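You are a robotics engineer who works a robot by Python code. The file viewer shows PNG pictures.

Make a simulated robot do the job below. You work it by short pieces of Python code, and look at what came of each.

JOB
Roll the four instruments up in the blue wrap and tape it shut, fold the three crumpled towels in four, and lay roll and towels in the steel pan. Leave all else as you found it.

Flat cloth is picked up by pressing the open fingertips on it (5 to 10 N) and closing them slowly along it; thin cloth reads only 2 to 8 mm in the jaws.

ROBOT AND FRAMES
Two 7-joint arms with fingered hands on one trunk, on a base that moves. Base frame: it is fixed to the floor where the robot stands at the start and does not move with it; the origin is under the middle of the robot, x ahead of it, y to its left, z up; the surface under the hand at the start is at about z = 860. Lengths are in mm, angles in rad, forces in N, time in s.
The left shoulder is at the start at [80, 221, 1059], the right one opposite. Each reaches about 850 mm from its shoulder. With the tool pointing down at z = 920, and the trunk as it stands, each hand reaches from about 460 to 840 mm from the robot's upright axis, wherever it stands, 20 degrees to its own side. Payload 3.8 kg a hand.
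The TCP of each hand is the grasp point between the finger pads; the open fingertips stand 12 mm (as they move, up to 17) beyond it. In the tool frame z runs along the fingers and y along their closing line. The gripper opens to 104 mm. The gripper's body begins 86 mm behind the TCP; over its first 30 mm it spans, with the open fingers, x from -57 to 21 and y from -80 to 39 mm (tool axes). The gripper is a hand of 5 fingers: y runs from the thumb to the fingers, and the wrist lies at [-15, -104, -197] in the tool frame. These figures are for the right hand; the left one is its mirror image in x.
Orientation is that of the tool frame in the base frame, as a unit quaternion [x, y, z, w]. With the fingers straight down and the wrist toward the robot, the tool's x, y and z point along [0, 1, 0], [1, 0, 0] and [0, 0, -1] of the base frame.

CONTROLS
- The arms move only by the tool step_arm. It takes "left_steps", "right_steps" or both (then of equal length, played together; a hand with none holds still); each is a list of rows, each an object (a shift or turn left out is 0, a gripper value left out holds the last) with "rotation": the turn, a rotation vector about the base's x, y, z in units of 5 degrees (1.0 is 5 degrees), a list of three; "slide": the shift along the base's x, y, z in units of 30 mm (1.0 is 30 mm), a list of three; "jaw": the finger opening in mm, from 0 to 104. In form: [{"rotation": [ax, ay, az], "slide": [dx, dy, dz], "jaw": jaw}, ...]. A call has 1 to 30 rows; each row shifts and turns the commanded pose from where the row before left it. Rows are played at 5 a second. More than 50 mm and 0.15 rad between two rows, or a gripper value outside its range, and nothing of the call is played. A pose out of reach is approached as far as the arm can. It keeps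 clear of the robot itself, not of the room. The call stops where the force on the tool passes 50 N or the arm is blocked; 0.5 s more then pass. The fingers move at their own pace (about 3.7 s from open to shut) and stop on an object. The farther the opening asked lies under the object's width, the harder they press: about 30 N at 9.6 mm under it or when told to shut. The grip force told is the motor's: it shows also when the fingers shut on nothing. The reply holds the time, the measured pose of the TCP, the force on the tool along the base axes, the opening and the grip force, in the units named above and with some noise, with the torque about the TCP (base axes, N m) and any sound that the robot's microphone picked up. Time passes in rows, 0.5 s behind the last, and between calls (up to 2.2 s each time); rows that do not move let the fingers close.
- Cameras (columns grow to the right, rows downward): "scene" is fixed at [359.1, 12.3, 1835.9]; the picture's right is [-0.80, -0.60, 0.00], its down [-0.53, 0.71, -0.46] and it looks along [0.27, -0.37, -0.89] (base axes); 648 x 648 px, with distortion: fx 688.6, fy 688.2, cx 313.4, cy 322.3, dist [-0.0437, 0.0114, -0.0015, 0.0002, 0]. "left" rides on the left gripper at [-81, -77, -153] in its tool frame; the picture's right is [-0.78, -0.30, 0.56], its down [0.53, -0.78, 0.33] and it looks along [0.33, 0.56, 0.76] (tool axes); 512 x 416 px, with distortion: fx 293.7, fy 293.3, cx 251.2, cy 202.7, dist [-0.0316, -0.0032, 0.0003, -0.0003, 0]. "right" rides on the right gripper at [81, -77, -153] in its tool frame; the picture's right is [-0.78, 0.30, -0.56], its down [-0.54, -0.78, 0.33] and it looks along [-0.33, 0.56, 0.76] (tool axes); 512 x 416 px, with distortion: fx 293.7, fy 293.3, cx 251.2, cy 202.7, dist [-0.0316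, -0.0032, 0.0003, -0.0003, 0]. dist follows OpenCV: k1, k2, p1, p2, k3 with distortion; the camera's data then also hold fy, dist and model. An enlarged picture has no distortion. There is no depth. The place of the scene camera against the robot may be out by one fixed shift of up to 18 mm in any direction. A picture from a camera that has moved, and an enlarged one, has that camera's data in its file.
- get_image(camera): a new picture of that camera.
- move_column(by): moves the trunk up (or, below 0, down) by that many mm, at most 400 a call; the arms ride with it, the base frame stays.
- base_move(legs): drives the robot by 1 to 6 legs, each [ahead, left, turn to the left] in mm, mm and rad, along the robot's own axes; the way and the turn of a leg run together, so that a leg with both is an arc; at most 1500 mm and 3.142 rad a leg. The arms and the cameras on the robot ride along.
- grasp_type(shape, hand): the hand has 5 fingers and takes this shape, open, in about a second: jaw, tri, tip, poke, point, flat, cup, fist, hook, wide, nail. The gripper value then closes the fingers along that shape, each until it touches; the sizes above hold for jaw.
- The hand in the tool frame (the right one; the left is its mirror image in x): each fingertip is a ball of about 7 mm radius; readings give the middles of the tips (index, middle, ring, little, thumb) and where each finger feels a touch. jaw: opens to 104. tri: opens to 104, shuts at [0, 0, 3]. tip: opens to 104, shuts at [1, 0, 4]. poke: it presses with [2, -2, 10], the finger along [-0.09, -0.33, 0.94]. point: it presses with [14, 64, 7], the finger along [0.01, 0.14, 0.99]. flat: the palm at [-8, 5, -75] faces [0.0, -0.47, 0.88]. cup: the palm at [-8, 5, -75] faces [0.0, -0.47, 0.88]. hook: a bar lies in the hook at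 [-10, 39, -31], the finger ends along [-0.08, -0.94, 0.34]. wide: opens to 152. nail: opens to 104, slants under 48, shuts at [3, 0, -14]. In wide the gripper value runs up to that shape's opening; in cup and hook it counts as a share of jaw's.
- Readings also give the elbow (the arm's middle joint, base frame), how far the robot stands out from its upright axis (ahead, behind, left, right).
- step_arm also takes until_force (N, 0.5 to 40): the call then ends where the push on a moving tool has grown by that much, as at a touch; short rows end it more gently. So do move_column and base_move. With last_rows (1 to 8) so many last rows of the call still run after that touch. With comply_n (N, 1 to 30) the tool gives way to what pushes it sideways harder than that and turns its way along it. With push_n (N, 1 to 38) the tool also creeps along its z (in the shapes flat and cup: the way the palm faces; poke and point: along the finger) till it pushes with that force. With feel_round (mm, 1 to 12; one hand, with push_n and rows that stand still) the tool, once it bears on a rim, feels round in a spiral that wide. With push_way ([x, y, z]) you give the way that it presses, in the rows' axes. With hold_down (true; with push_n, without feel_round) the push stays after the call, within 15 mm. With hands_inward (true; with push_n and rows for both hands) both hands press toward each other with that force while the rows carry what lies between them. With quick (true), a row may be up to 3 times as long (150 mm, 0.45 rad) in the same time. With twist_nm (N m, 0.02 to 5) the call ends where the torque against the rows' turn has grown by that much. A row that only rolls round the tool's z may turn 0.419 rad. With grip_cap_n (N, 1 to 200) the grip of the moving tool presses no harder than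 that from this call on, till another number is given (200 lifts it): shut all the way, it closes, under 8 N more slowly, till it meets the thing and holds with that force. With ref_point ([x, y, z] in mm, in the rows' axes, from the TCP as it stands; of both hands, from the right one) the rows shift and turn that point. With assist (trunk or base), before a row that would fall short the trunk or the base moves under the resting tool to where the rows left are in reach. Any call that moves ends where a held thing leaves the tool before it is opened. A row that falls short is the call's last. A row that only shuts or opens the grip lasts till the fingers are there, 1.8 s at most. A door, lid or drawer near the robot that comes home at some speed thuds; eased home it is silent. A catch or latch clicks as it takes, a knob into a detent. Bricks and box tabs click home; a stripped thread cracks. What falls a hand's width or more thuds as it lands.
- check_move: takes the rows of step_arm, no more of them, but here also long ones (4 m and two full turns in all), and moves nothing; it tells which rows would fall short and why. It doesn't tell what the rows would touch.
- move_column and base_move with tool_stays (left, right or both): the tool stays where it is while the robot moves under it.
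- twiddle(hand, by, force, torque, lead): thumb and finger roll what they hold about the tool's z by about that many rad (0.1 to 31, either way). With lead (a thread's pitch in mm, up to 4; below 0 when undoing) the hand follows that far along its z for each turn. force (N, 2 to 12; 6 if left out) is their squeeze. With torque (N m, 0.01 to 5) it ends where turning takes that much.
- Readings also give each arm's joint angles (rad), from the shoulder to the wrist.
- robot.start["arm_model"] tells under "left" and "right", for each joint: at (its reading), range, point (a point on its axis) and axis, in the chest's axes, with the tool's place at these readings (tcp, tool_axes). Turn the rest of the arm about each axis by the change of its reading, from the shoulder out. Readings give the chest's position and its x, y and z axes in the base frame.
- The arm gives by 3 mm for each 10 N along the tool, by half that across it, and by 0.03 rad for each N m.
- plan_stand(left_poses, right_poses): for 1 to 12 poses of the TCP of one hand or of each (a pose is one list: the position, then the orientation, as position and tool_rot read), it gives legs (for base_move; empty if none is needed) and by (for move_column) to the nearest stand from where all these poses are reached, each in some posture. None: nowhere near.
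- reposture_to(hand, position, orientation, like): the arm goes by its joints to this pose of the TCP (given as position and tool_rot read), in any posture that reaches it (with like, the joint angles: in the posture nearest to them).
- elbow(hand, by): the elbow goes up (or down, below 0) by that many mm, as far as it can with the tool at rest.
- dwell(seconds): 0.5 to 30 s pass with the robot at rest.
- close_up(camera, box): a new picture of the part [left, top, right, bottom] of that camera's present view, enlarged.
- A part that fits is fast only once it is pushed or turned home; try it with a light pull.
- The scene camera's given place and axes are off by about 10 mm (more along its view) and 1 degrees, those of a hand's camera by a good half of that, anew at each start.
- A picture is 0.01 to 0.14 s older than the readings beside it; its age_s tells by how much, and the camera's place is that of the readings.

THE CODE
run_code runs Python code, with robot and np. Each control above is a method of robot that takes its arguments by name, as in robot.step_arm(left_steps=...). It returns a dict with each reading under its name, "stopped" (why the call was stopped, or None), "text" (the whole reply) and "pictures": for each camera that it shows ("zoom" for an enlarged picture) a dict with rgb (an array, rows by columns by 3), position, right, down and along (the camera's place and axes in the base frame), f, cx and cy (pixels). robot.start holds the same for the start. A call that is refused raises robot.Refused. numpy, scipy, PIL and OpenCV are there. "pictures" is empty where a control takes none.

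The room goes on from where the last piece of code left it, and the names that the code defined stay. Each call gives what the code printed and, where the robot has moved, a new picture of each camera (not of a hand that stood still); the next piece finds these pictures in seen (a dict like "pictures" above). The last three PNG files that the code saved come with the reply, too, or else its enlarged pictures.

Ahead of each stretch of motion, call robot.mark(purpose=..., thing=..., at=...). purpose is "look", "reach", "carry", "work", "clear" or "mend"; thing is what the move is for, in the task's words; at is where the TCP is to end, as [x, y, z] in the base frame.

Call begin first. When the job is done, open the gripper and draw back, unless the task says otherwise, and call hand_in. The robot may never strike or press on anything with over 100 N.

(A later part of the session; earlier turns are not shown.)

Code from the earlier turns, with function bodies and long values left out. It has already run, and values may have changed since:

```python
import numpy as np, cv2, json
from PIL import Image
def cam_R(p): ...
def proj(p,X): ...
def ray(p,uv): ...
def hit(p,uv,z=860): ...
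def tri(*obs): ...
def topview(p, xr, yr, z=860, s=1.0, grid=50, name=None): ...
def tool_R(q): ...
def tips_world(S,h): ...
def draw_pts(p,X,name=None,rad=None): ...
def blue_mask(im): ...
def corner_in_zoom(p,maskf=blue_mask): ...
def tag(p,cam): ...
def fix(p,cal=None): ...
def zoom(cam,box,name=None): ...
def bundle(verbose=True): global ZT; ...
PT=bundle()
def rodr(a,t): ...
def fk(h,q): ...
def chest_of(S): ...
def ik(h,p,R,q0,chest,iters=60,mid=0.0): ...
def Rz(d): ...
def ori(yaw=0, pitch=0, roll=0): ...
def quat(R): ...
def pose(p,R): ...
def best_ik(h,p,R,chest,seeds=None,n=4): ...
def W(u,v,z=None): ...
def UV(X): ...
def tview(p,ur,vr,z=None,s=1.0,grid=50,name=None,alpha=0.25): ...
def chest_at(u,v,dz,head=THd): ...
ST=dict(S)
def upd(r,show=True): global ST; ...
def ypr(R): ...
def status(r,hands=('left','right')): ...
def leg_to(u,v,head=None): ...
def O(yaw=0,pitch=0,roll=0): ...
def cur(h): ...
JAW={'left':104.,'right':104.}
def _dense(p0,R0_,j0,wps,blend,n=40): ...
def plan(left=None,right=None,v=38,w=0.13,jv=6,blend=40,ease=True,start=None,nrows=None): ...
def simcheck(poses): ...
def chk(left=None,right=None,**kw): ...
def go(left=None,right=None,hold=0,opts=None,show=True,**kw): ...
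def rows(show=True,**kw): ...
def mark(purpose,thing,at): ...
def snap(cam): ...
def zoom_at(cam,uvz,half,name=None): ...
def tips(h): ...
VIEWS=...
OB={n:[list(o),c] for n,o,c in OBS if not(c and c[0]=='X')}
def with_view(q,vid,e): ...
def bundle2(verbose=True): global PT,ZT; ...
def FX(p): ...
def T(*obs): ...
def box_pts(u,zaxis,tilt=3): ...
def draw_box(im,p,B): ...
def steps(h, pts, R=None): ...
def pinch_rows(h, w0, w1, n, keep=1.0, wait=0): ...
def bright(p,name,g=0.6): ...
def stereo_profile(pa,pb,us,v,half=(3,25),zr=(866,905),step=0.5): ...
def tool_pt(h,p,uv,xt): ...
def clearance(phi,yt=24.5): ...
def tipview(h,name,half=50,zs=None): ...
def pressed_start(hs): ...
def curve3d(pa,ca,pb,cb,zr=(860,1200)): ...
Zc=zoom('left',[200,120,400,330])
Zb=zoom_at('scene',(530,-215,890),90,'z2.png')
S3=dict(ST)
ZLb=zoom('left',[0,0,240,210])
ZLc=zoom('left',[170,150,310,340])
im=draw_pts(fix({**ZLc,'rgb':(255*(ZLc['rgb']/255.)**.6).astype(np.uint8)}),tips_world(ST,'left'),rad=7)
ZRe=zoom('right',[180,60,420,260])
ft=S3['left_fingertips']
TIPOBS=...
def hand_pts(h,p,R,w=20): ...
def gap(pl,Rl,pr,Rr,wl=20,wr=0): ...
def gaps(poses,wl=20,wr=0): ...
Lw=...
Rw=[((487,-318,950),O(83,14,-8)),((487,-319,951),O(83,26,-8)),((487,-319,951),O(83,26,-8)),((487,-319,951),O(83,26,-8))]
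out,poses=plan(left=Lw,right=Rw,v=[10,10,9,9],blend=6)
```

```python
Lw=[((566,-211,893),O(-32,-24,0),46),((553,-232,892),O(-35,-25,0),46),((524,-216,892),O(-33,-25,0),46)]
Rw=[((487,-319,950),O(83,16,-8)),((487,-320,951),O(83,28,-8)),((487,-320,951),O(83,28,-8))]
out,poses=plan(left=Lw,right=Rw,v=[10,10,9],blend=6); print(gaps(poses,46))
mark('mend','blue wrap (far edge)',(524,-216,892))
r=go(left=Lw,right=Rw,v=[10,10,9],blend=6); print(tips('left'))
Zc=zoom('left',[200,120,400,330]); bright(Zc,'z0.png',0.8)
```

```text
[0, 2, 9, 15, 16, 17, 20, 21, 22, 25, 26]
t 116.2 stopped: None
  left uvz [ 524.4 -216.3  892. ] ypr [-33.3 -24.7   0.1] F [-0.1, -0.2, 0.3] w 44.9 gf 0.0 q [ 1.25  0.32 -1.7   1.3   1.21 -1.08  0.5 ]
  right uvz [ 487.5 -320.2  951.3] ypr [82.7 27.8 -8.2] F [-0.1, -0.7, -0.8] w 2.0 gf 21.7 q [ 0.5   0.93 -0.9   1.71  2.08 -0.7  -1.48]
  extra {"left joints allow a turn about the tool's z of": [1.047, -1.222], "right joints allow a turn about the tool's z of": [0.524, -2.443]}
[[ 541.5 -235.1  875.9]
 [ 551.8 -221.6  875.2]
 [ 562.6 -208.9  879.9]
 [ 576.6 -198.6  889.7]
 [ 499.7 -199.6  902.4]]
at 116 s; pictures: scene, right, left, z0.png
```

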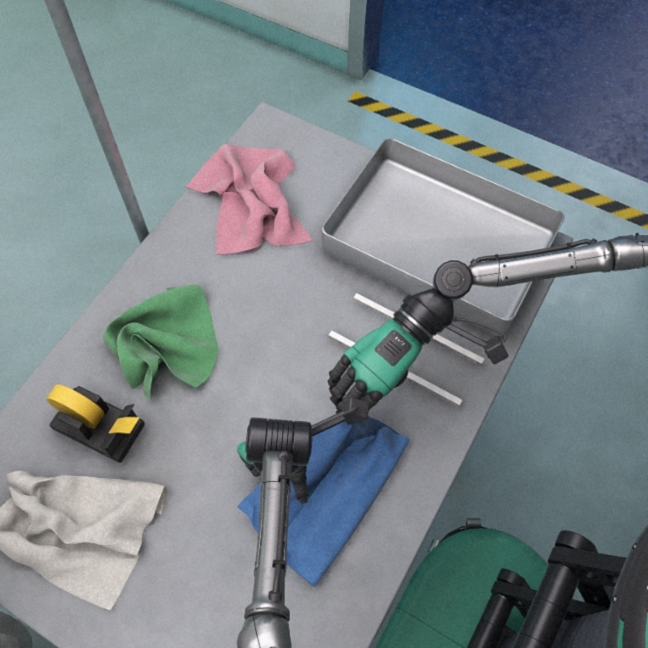

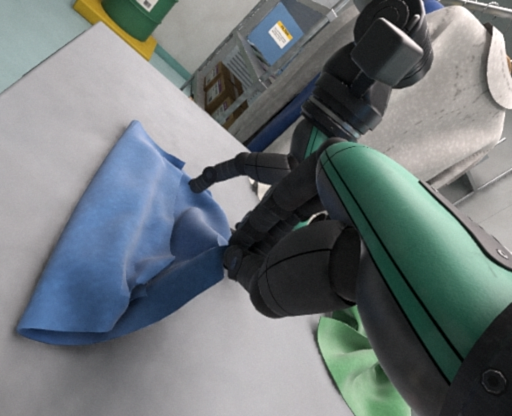

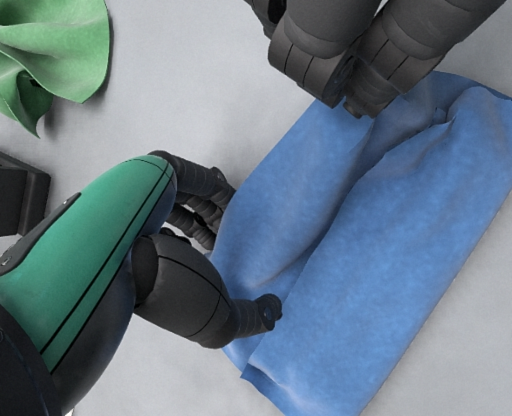

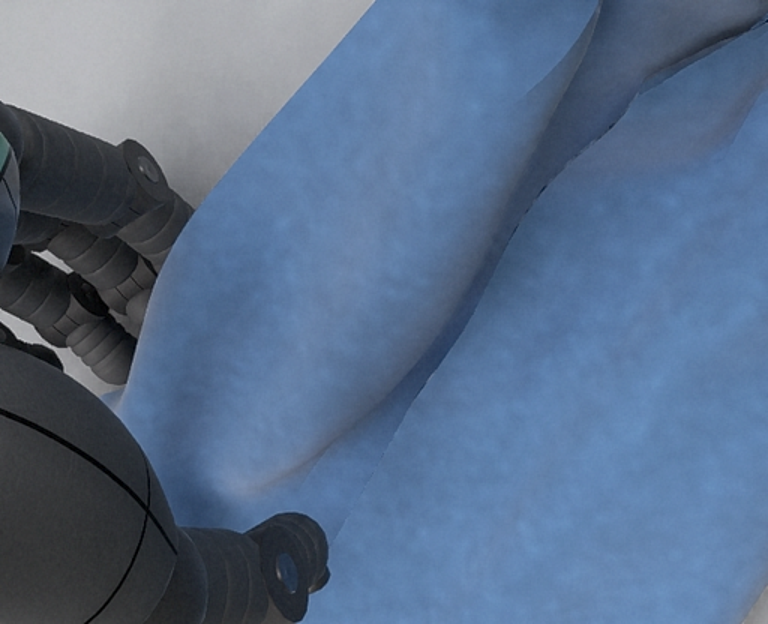

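```python
r=go(left=[((529,-203,896),O(-29,-22,0),28),((533,-192,902),O(-26,-18,0),0)],v=6,jv=5,hold=2,opts=dict(grip_cap_n=22)); print(tips('left'))
Zc=zoom('left',[200,150,360,330]); bright(Zc,'z0.png',0.8)
```

```text
t 119.5 stopped: None
  left uvz [ 532.9 -192.1  901.8] ypr [-25.9 -18.2  -0.2] F [-0.1, -0.2, -0.1] w 0.0 gf 21.8 q [ 1.25  0.46 -1.69  1.47  1.07 -1.02  0.7 ]
  extra {'left_mean force': [0.04, -0.29, 0.04], 'right_mean force': [-0.11, -0.64, -0.79], "left joints allow a turn about the tool's z of": [1.396, -1.745]}
[[ 532.3 -199.6  897.2]
 [ 537.4 -181.5  896.9]
 [ 544.5 -167.1  901.5]
 [ 556.1 -156.4  913.5]
 [ 525.5 -189.   899.7]]
at 120 s; pictures: scene, left, z0.png
```

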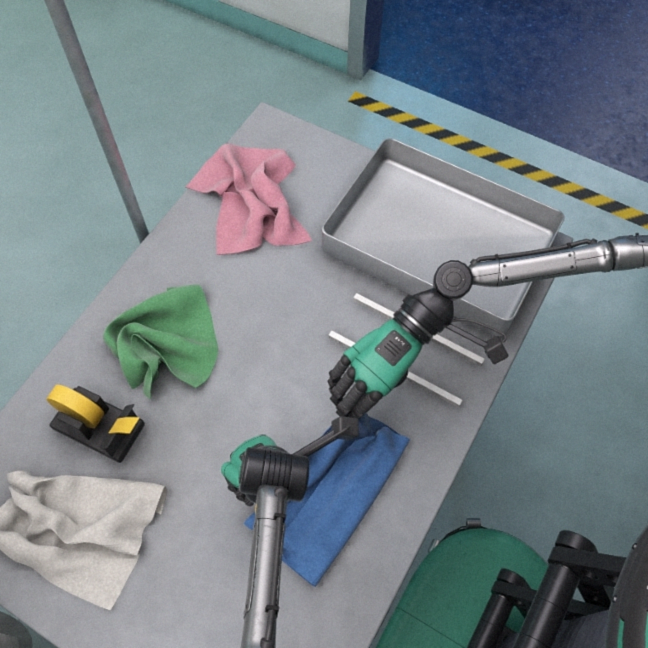

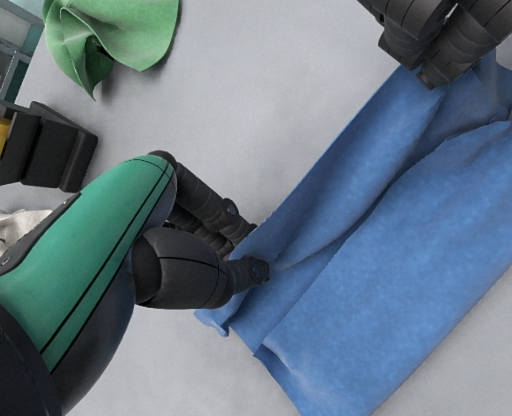

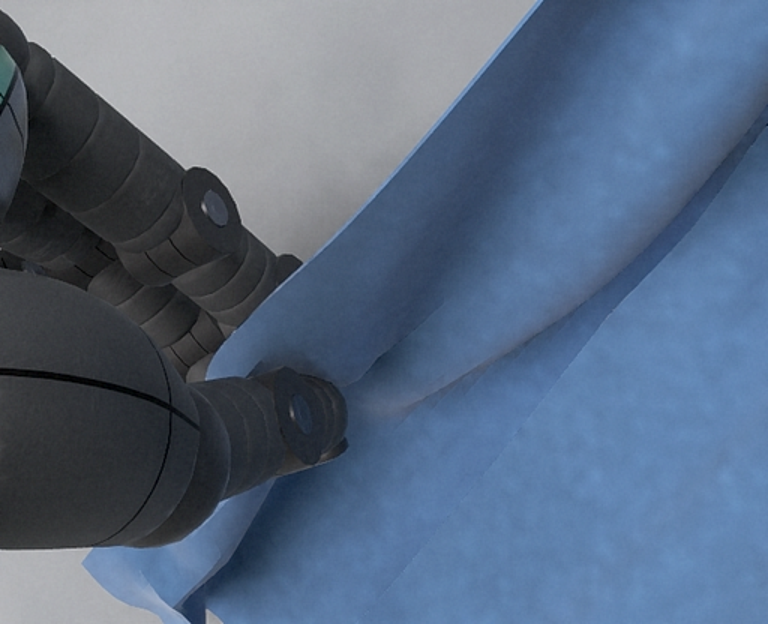

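```python
Lw=[((500,-184,930),O(-26,-8,0)),((455,-181,942),O(-26,5,0)),((415,-180,922),O(-26,16,0)),((396,-180,893),O(-26,22,0))]
Rw=[((478,-320,946),O(83,24,-10)),((452,-320,941),O(83,18,-16)),((415,-320,921),O(83,14,-24)),((397,-320,892),O(83,12,-30))]
out,poses=plan(left=Lw,right=Rw,v=[14,14,13,9],blend=15); print(gaps(poses,0)); c=robot.check_move(**out); print(c['text'])
if 'every row' in c['text']:
    mark('work','blue wrap (wind the tail over the instruments)',(397,-320,892))
    r=go(left=Lw,right=Rw,v=[14,14,13,9],blend=15)
    Zb=zoom_at('scene',(440,-235,880),140,'z2.png')
    tview(Zb,(320,570),(-380,-80),z=880,s=2.5,grid=20,name='t0.png');
```

```text
[52, 57, 68, 75, 78, 81, 80, 79, 78, 78, 78, 78, 78, 78, 78, 77]
every row is in reach
left fingertips at the last pose, as now bent (base frame): [[413.0, -153.0, 890.0], [416.0, -134.0, 890.0], [419.0, -120.0, 894.0], [421.0, -104.0, 906.0], [406.0, -143.0, 888.0]]
right fingertips at the last pose, as now bent (base frame): [[423.0, -274.0, 890.0], [433.0, -281.0, 897.0], [446.0, -286.0, 906.0], [454.0, -288.0, 924.0], [422.0, -286.0, 891.0]]
t 123.3 stopped: None
  left uvz [ 395.3 -180.4  893.5] ypr [-25.9  22.   -0. ] F [1.5, -2.6, -0.4] w 0.0 gf 21.9 q [ 0.79  0.92 -1.79  2.18 -0.5  -0.95  1.61]
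  right uvz [ 396.3 -319.8  892.3] ypr [ 83.6  12.2 -30. ] F [-0.7, 2.6, -0.3] w 2.0 gf 21.5 q [ 0.16  1.08 -0.97  2.14  0.6  -0.29 -0.52]
  extra {"left joints allow a turn about the tool's z of": [5.411, -2.094], "right joints allow a turn about the tool's z of": [1.222, -4.189]}
at 123 s; pictures: scene, right, left, z2.png, t0.png
```

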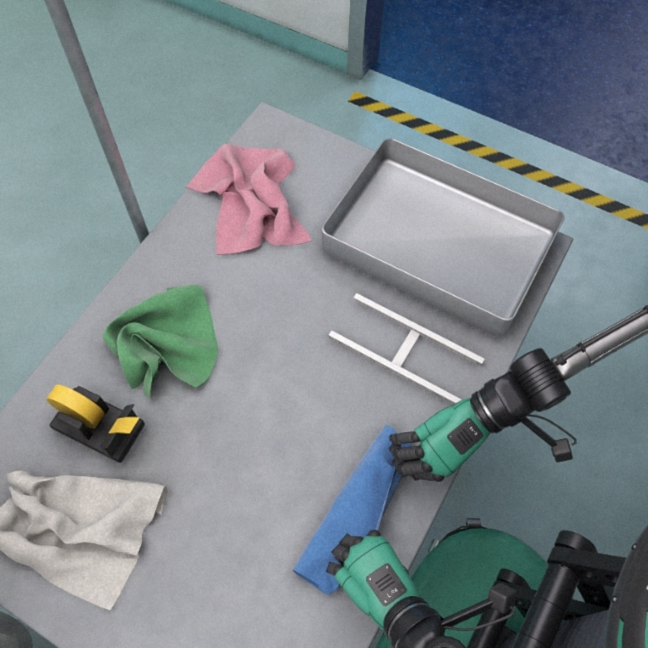

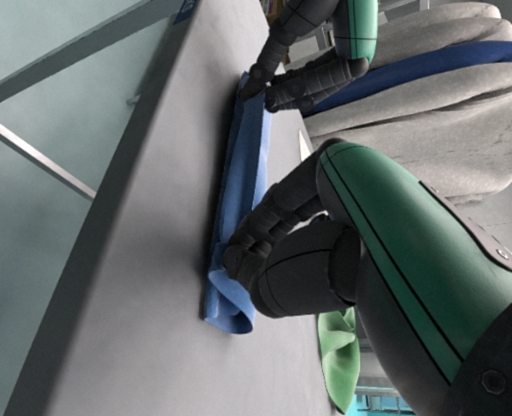

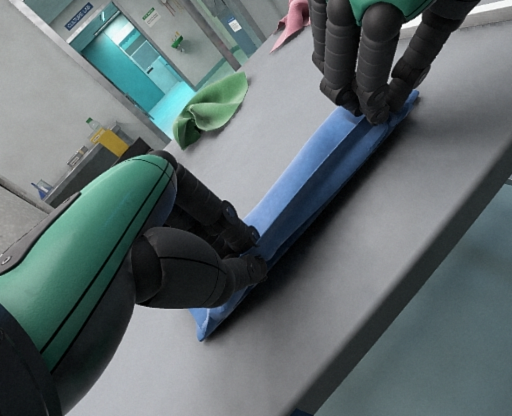

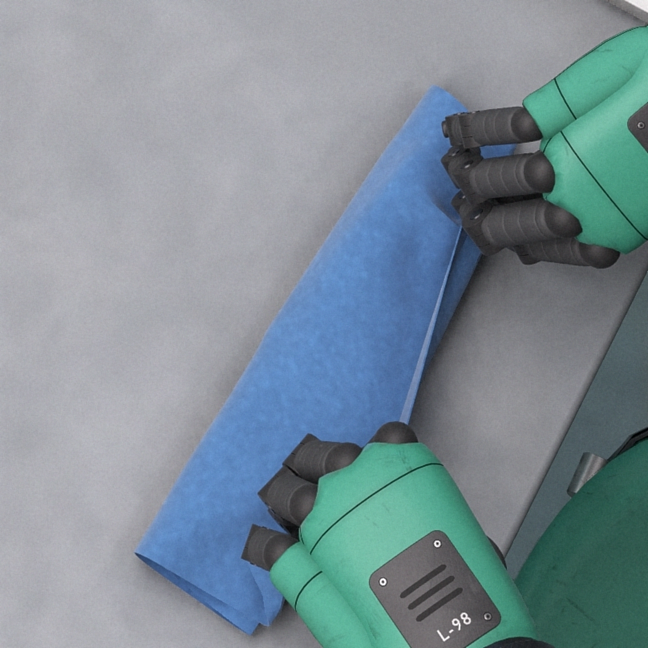

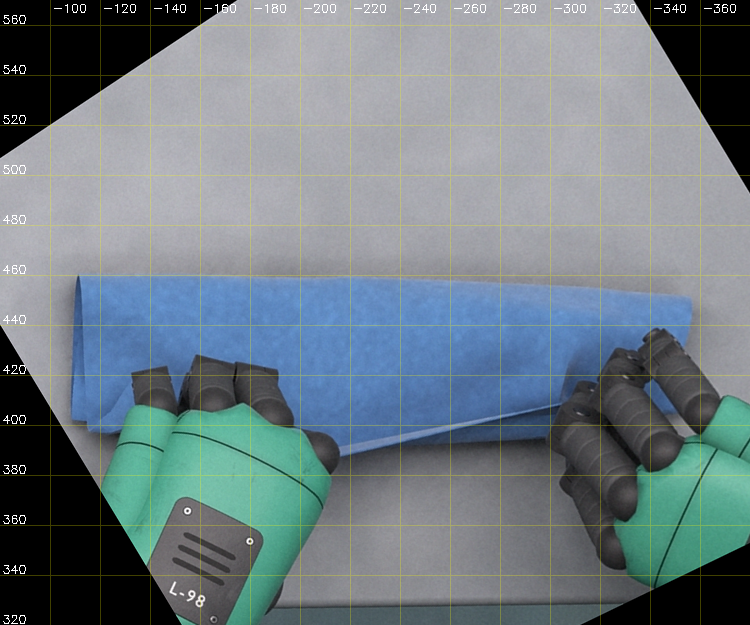

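```python
bright(zoom('right',[170,230,300,345]),'z0.png',0.7); bright(zoom('right',[170,50,330,260]),'z1.png',0.7); bright(zoom('left',[180,80,430,350]),'z2.png',0.7)
```

```text
at 123 s; pictures: z0.png, z1.png, z2.png
```

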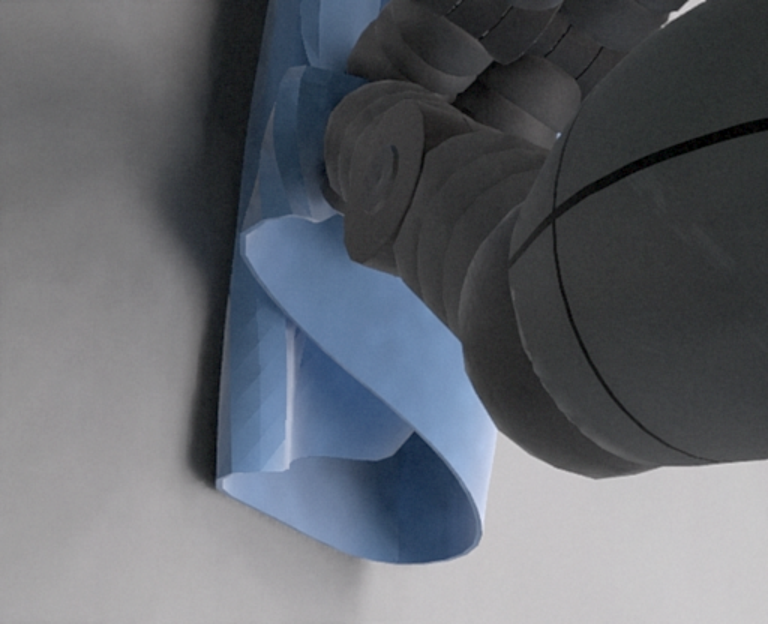

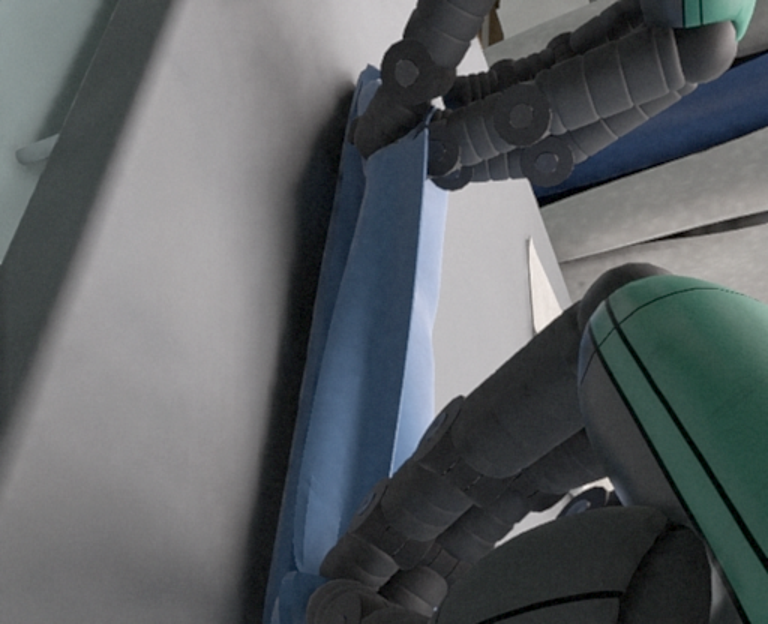

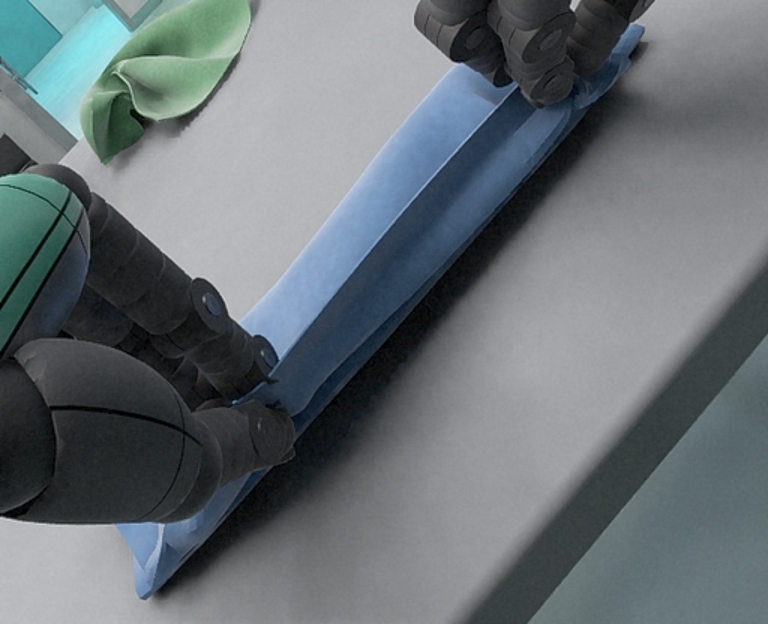

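```python
def hit_v(p,uv,v):
    q=fix(p); o=UV(q['position']); d=UV(ray(q,uv)); return (o+d*(v-o[1])/d[1]).round(1)
pz=zoom('right',[170,230,300,345])
for uv in [(219,485),(290,530),(380,560),(440,560),(480,530),(460,480),(410,430),(300,330),(245,245),(290,470),(380,460),(415,432)]:
    print(uv,hit_v(pz,(uv[0]/1.5,uv[1]/1.5),-351))
pl=zoom('left',[180,80,430,350]); pr=zoom('right',[170,50,330,260])
print('edge',curve3d(pl,np.array([(300,340),(370,255),(440,170),(500,105)])/1.5,Zb,[(403,418),(420,370),(440,300),(460,232)],(860,960)))
print('rear',curve3d(pl,np.array([(330,390),(400,315),(470,235),(540,155)])/1.5,Zb,[(412,420),(432,360),(455,315),(480,260)],(860,960)))
```

```text
(219, 485) [ 420. -351.  859.]
(290, 530) [ 444.2 -351.   855.7]
(380, 560) [ 463.6 -351.   859.8]
(440, 560) [ 464. -351.  869.]
(480, 530) [ 446.1 -351.   882.7]
(460, 480) [ 421.  -351.   890.8]
(410, 430) [ 400.2 -351.   894.1]
(300, 330) [ 368.2 -351.   898.3]
(245, 245) [ 348.4 -351.   904.1]
(290, 470) [ 414.3 -351.   872.1]
(380, 460) [ 411.3 -351.   885.2]
(415, 432) [ 401.  -351.   894.3]
edge [[ 389.  -203.2  904.5   21.6]
 [ 393.2 -233.8  903.     0.5]
 [ 400.3 -267.5  899.5    0.7]
 [ 406.8 -297.7  894.5    1.1]]
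rear [[ 384.5 -198.6  889.    43.3]
 [ 388.6 -227.8  884.5    0.7]
 [ 391.9 -259.7  882.     0.1]
 [ 394.  -292.6  880.5    0.2]]
at 123 s; pictures: 245_zoom.png, 246_zoom.png, 247_zoom.png
```

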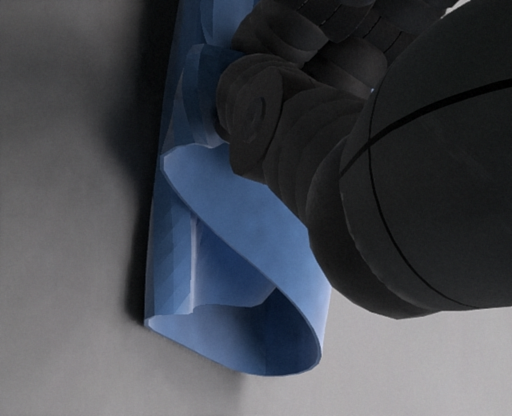

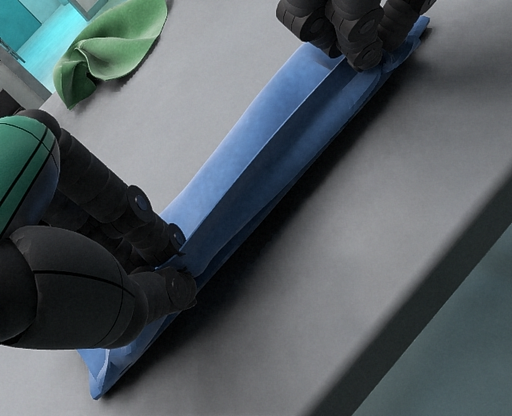

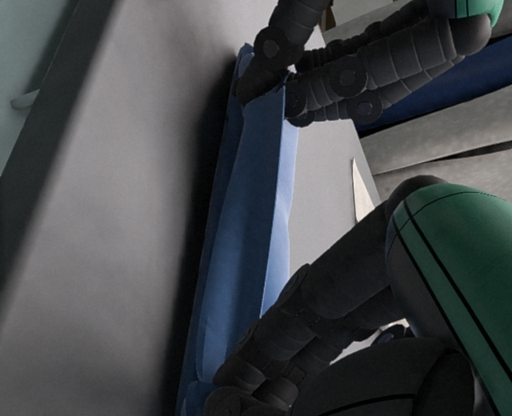

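```python
Lw=[((388,-181,908),O(-24,20,0)),((372,-181,914),O(-22,18,0))]
Rw=[((389,-319,907),O(83,12,-30)),((371,-319,913),O(83,12,-30))]
out,poses=plan(left=Lw,right=Rw,v=6,blend=8); c=robot.check_move(**out); print(c['text'])
if 'every row' in c['text']:
    mark('work','blue wrap (snug the roll)',(371,-319,913))
    r=go(left=Lw,right=Rw,v=6,blend=8)
    Zb=zoom_at('scene',(430,-235,880),140)
    tview(Zb,(300,520),(-380,-80),z=880,s=2.5,grid=20,name='t0.png')
    bright(zoom('right',[170,200,320,345]),'z0.png',0.7); bright(zoom('left',[150,80,430,370]),'z2.png',0.7)
```

```text
every row is in reach
left fingertips at the last pose, as now bent (base frame): [[390.0, -155.0, 910.0], [392.0, -136.0, 910.0], [395.0, -122.0, 914.0], [396.0, -106.0, 927.0], [384.0, -146.0, 909.0]]
right fingertips at the last pose, as now bent (base frame): [[398.0, -275.0, 911.0], [408.0, -282.0, 918.0], [421.0, -289.0, 927.0], [429.0, -290.0, 945.0], [396.0, -288.0, 912.0]]
t 125.0 stopped: None
  left uvz [ 372.3 -180.4  913.3] ypr [-22.   18.2   0.1] F [1.0, -1.0, -0.4] w 0.0 gf 21.9 q [ 0.81  0.91 -1.8   2.3  -0.38 -1.12  1.56]
  right uvz [ 371.6 -318.8  913. ] ypr [ 82.6  12.2 -29.9] F [0.1, 0.9, -0.7] w 2.0 gf 21.8 q [ 0.    1.12 -0.84  2.26  0.46 -0.34 -0.4 ]
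  extra {"left joints allow a turn about the tool's z of": [1.396, -1.745], "right joints allow a turn about the tool's z of": [1.222, -4.189]}
at 125 s; pictures: scene, right, left, t0.png, z0.png, z2.png
```

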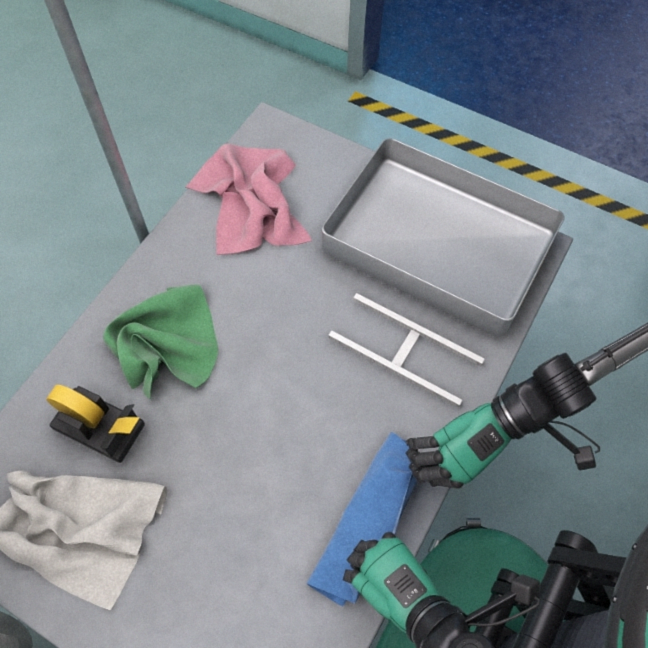

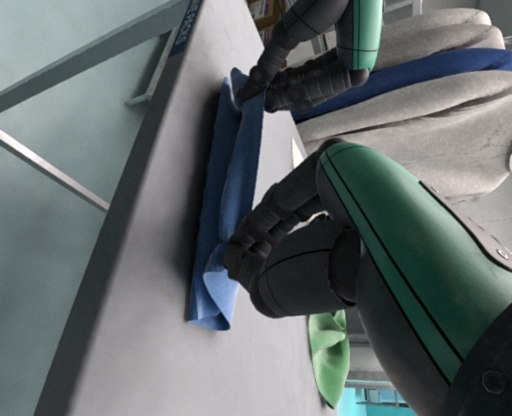

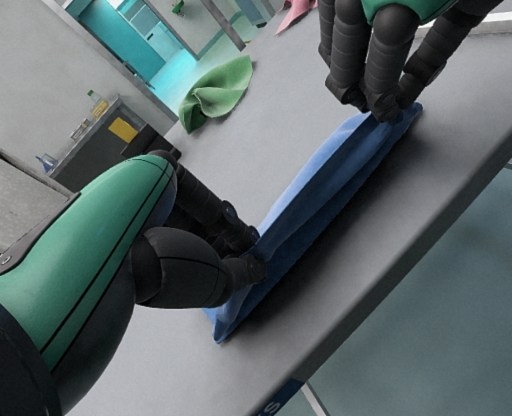

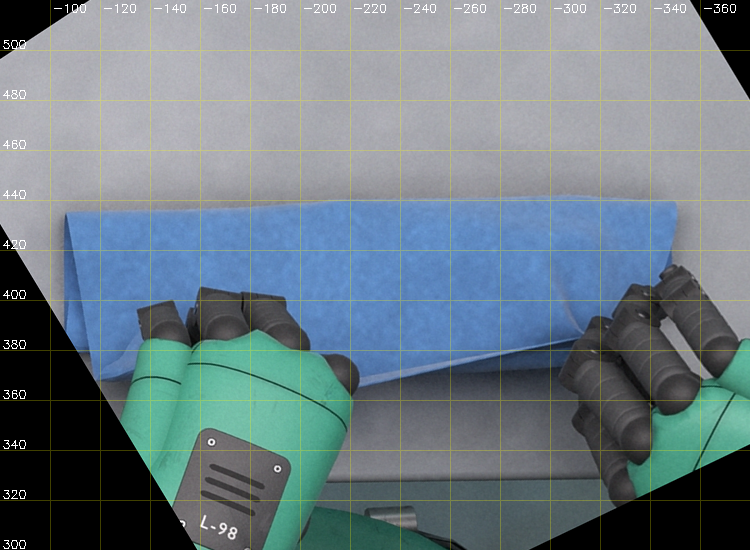

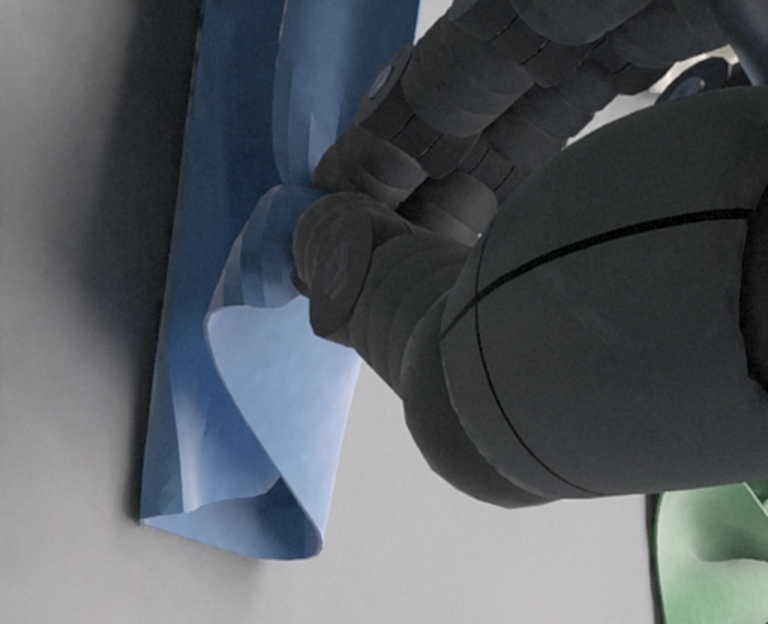

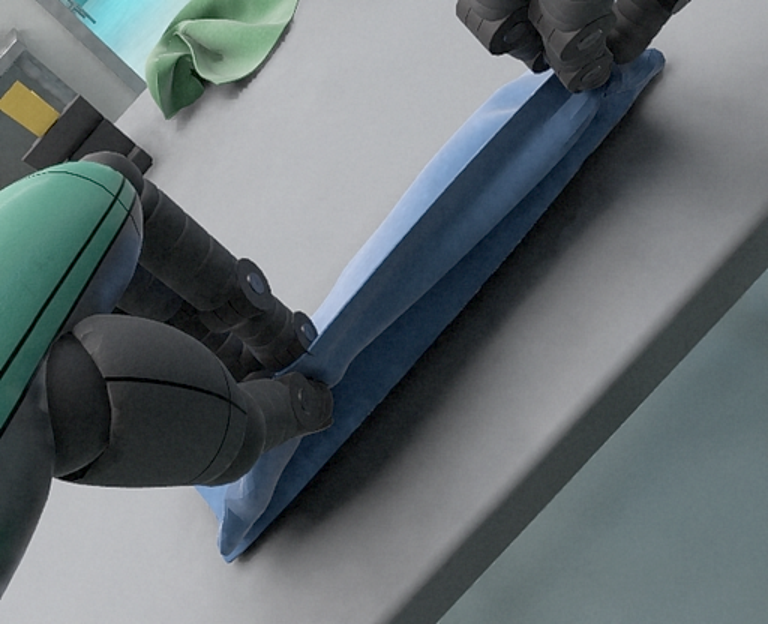

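```python
Lw=[((358,-181,897),O(-20,20,0))]
Rw=[((356,-319,896),O(83,12,-30))]
out,poses=plan(left=Lw,right=Rw,v=6); c=robot.check_move(**out); print(c['text'])
Rw2=[((352,-321,895),O(83,12,-30),20),((350,-328,915),O(80,10,-20),24),((400,-385,960),O(70,10,0),24)]
out2,poses=plan(right=Rw+Rw2,v=15); c2=robot.check_move(**out2); print(c2['text'])
if 'every row' in c['text'] and 'every row' in c2['text']:
    mark('work','blue wrap (lay the tail down)',(356,-319,896))
    r=go(left=Lw,right=Rw,v=6,show=False)
    mark('clear','blue wrap',(400,-385,960))
    r=go(right=Rw2,v=[6,10,25],jv=5.6,blend=10)
    Zb=zoom_at('scene',(400,-235,880),140,'z1.png')
    tview(Zb,(300,520),(-380,-80),z=880,s=2.5,grid=20,name='t0.png')
    bright(zoom('left',[150,80,430,370]),'z2.png',0.7)
```

```text
every row is in reach
left fingertips at the last pose, as now bent (base frame): [[376.0, -157.0, 894.0], [377.0, -137.0, 894.0], [379.0, -124.0, 898.0], [380.0, -107.0, 910.0], [369.0, -148.0, 892.0]]
right fingertips at the last pose, as now bent (base frame): [[383.0, -277.0, 894.0], [393.0, -284.0, 901.0], [405.0, -290.0, 910.0], [413.0, -291.0, 928.0], [380.0, -289.0, 895.0]]
every row is in reach
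right fingertips at the last pose, as now bent (base frame): [[433.0, -339.0, 958.0], [444.0, -347.0, 959.0], [458.0, -355.0, 960.0], [474.0, -359.0, 973.0], [429.0, -351.0, 960.0]]
t 129.2 stopped: None
  right uvz [ 401.  -385.6  959.9] ypr [70.3 10.1  0.3] F [0.2, -0.1, -0.2] w 25.4 gf 0.0 q [ 0.42  1.29 -0.89  2.12  1.66 -0.63 -0.78]
  extra {"right joints allow a turn about the tool's z of": [0.175, -2.967]}
at 129 s; pictures: scene, right, left, z1.png, t0.png, z2.png
```

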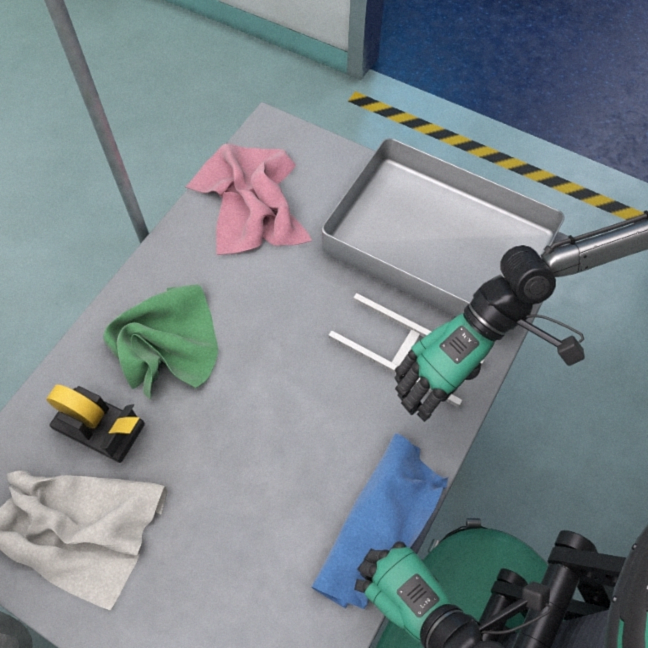

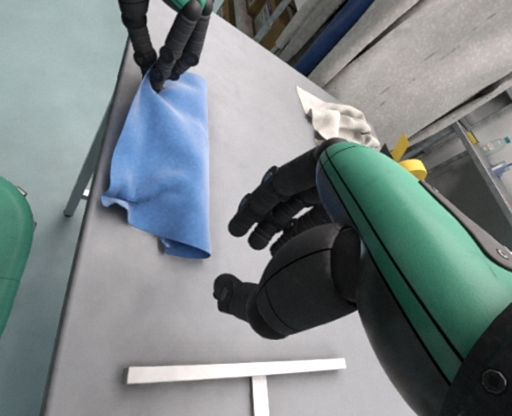

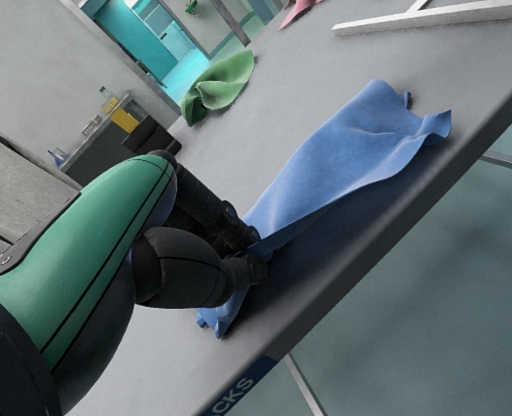

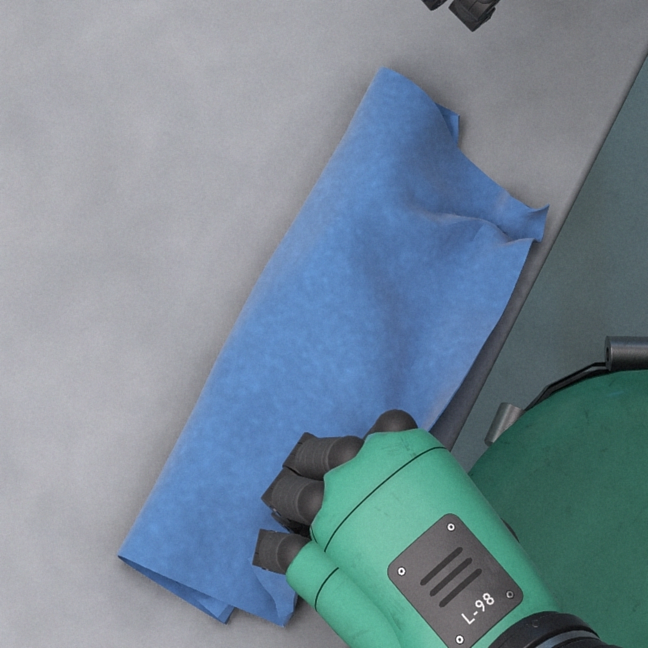

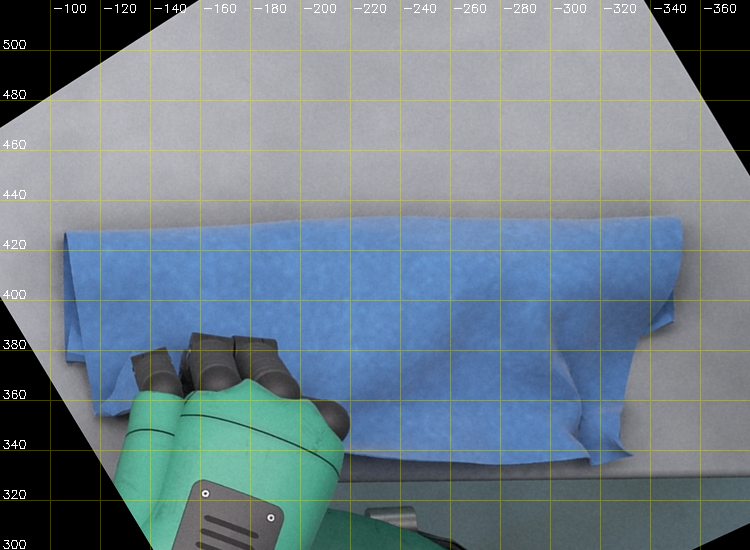

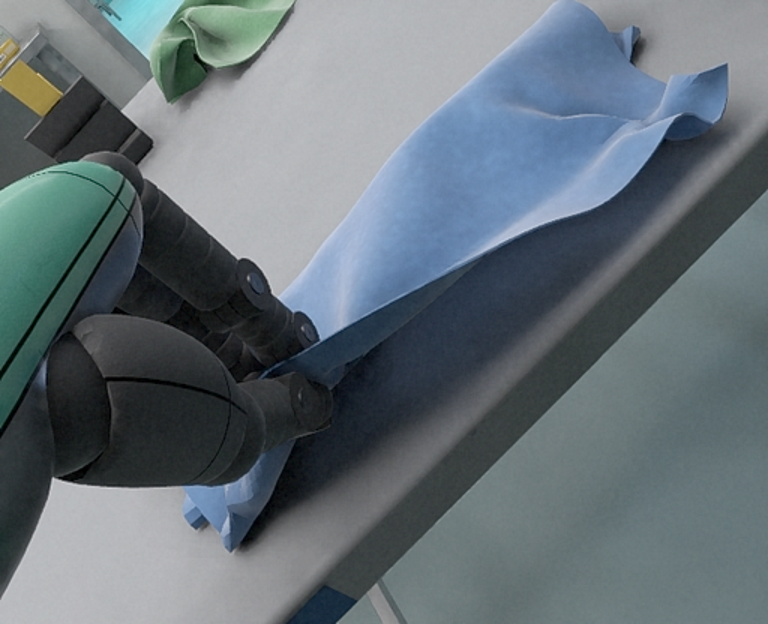

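```python
Lw=[((352,-181,890),O(-20,18,0),18),((338,-178,893),O(-20,12,0),26),((345,-170,935),O(-18,8,0),32),((470,-140,1010),O(-5,18,0),55)]
out,poses=plan(left=Lw,v=[6,8,16,32],jv=5.6,blend=12); print(gaps(poses,30,25)); c=robot.check_move(**out); print(c['text'])
if 'every row' in c['text']:
    mark('clear','blue wrap',(470,-140,1010))
    r=go(left=Lw,v=[6,8,16,32],jv=5.6,blend=12)
    mark('reach','tape',(690,-148,1025))
    r=upd(robot.grasp_type(shape='tip',hand='left')); print(r['left_fingertips']); JAW['left']=104
    Zb=zoom_at('scene',(400,-235,880),140,'z1.png')
    tview(Zb,(300,520),(-380,-80),z=880,s=2.5,grid=20,name='t0.png')
```

```text
[143, 144, 145, 146, 148, 150, 148, 146, 146, 152, 163, 164, 158, 156]
every row is in reach
left fingertips at the last pose, as now bent (base frame): [[486.0, -105.0, 1007.0], [481.0, -86.0, 1006.0], [480.0, -72.0, 1010.0], [477.0, -56.0, 1023.0], [477.0, -98.0, 1005.0]]
t 132.2 stopped: None
  left uvz [ 470.8 -139.5 1009.9] ypr [-5.1 18.1  0. ] F [0.3, 0.1, -0.4] w 53.8 gf 0.1 q [ 0.99  0.92 -1.54  2.33  0.05 -1.33  1.49]
  extra {"left joints allow a turn about the tool's z of": [1.222, -0.873]}
t 133.1 stopped: None
  left uvz [ 470.3 -139.4 1009.4] ypr [-5.2 18.1  0. ] F [0.2, 0.0, -0.2] w 99.8 gf 0.2 q [ 0.99  0.92 -1.54  2.33  0.04 -1.33  1.49]
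  right uvz [ 400.6 -385.3  959.6] ypr [70.3 10.1  0.3] F [0.2, -0.1, -0.1] w 25.4 gf 0.1 q [ 0.42  1.3  -0.89  2.12  1.66 -0.63 -0.78]
[[0.0, 55.2, 3.4], [9.0, -3.5, -44.6], [24.6, -7.2, -53.4], [37.5, -9.5, -56.1], [-0.2, -58.9, 1.5]]
at 133 s; pictures: scene, left, z1.png, t0.png
```

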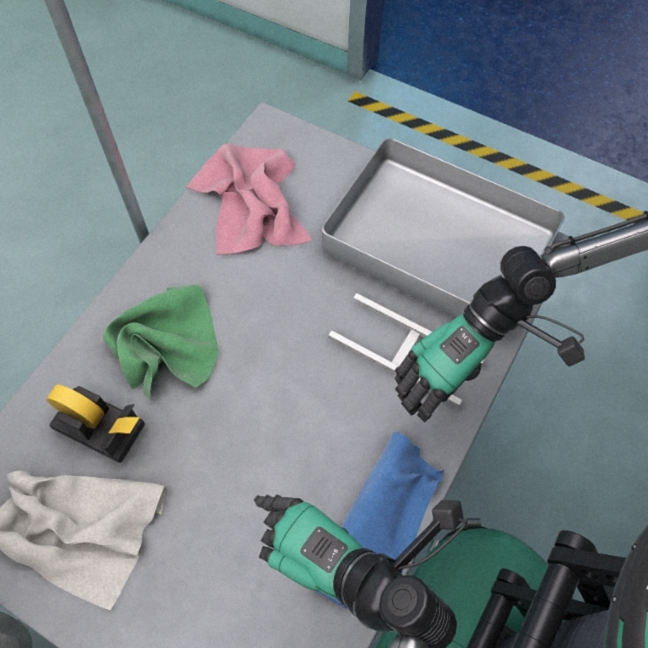

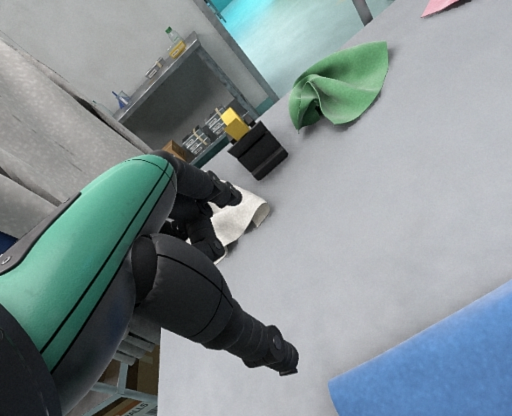

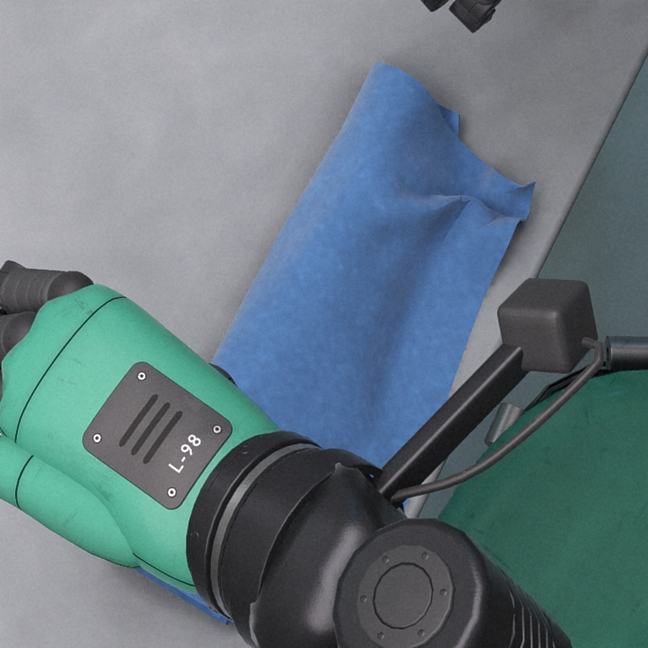

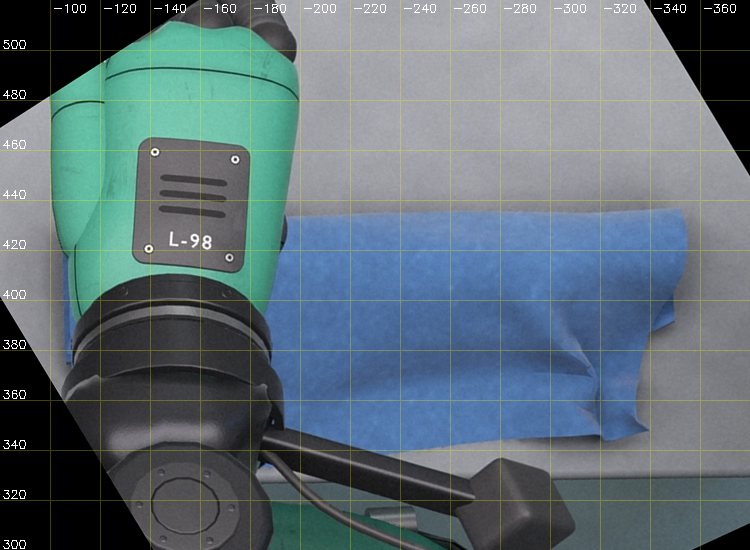

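```python
Lw=[((660,-152,1035),O(4,38,0),40),((705,-149,1009),O(5.5,42,0),28)]
out,poses=plan(left=Lw,v=[30,14],jv=5.6,blend=25); c=robot.check_move(**out); print(c['text'])
if 'every row' in c['text']:
    r=go(left=Lw,v=[30,14],jv=5.6,blend=25,hold=1); print(r['left_fingertips'],tips('left'))
    Zc=zoom('left',[200,170,340,310]); bright(Zc,'z0.png',0.8)
    Zb=zoom_at('scene',(725,-145,985),55,'z1.png')
    Za=zoom_at('right',(725,-145,985),55); bright(Za,'z2.png',0.8)
```

```text
every row is in reach
left fingertips at the last pose, as now bent (base frame): [[757.0, -80.0, 1043.0], [680.0, -86.0, 1042.0], [669.0, -71.0, 1046.0], [663.0, -61.0, 1049.0], [672.0, -97.0, 969.0]]
t 139.1 stopped: None
  left uvz [ 705.2 -149.6 1009. ] ypr [ 5.8 42.2 -0.4] F [0.6, 0.1, -0.5] w 28.1 gf 0.1 q [ 1.03  0.48 -1.49  1.45 -0.38 -1.08  1.74]
  extra {"left joints allow a turn about the tool's z of": [6.109, -2.269]}
[[-0.7, 20.6, 4.6], [9.7, -4.1, -47.0], [24.5, -7.2, -55.5], [35.5, -7.9, -61.7], [-0.1, -21.8, 2.9]] [[ 723.6 -148.5 1019.4]
 [ 669.8 -143.1 1041. ]
 [ 660.4 -129.1 1045.2]
 [ 654.7 -118.6 1049.2]
 [ 691.1 -151.2  992.2]]
at 139 s; pictures: scene, left, z0.png, z1.png, z2.png
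```

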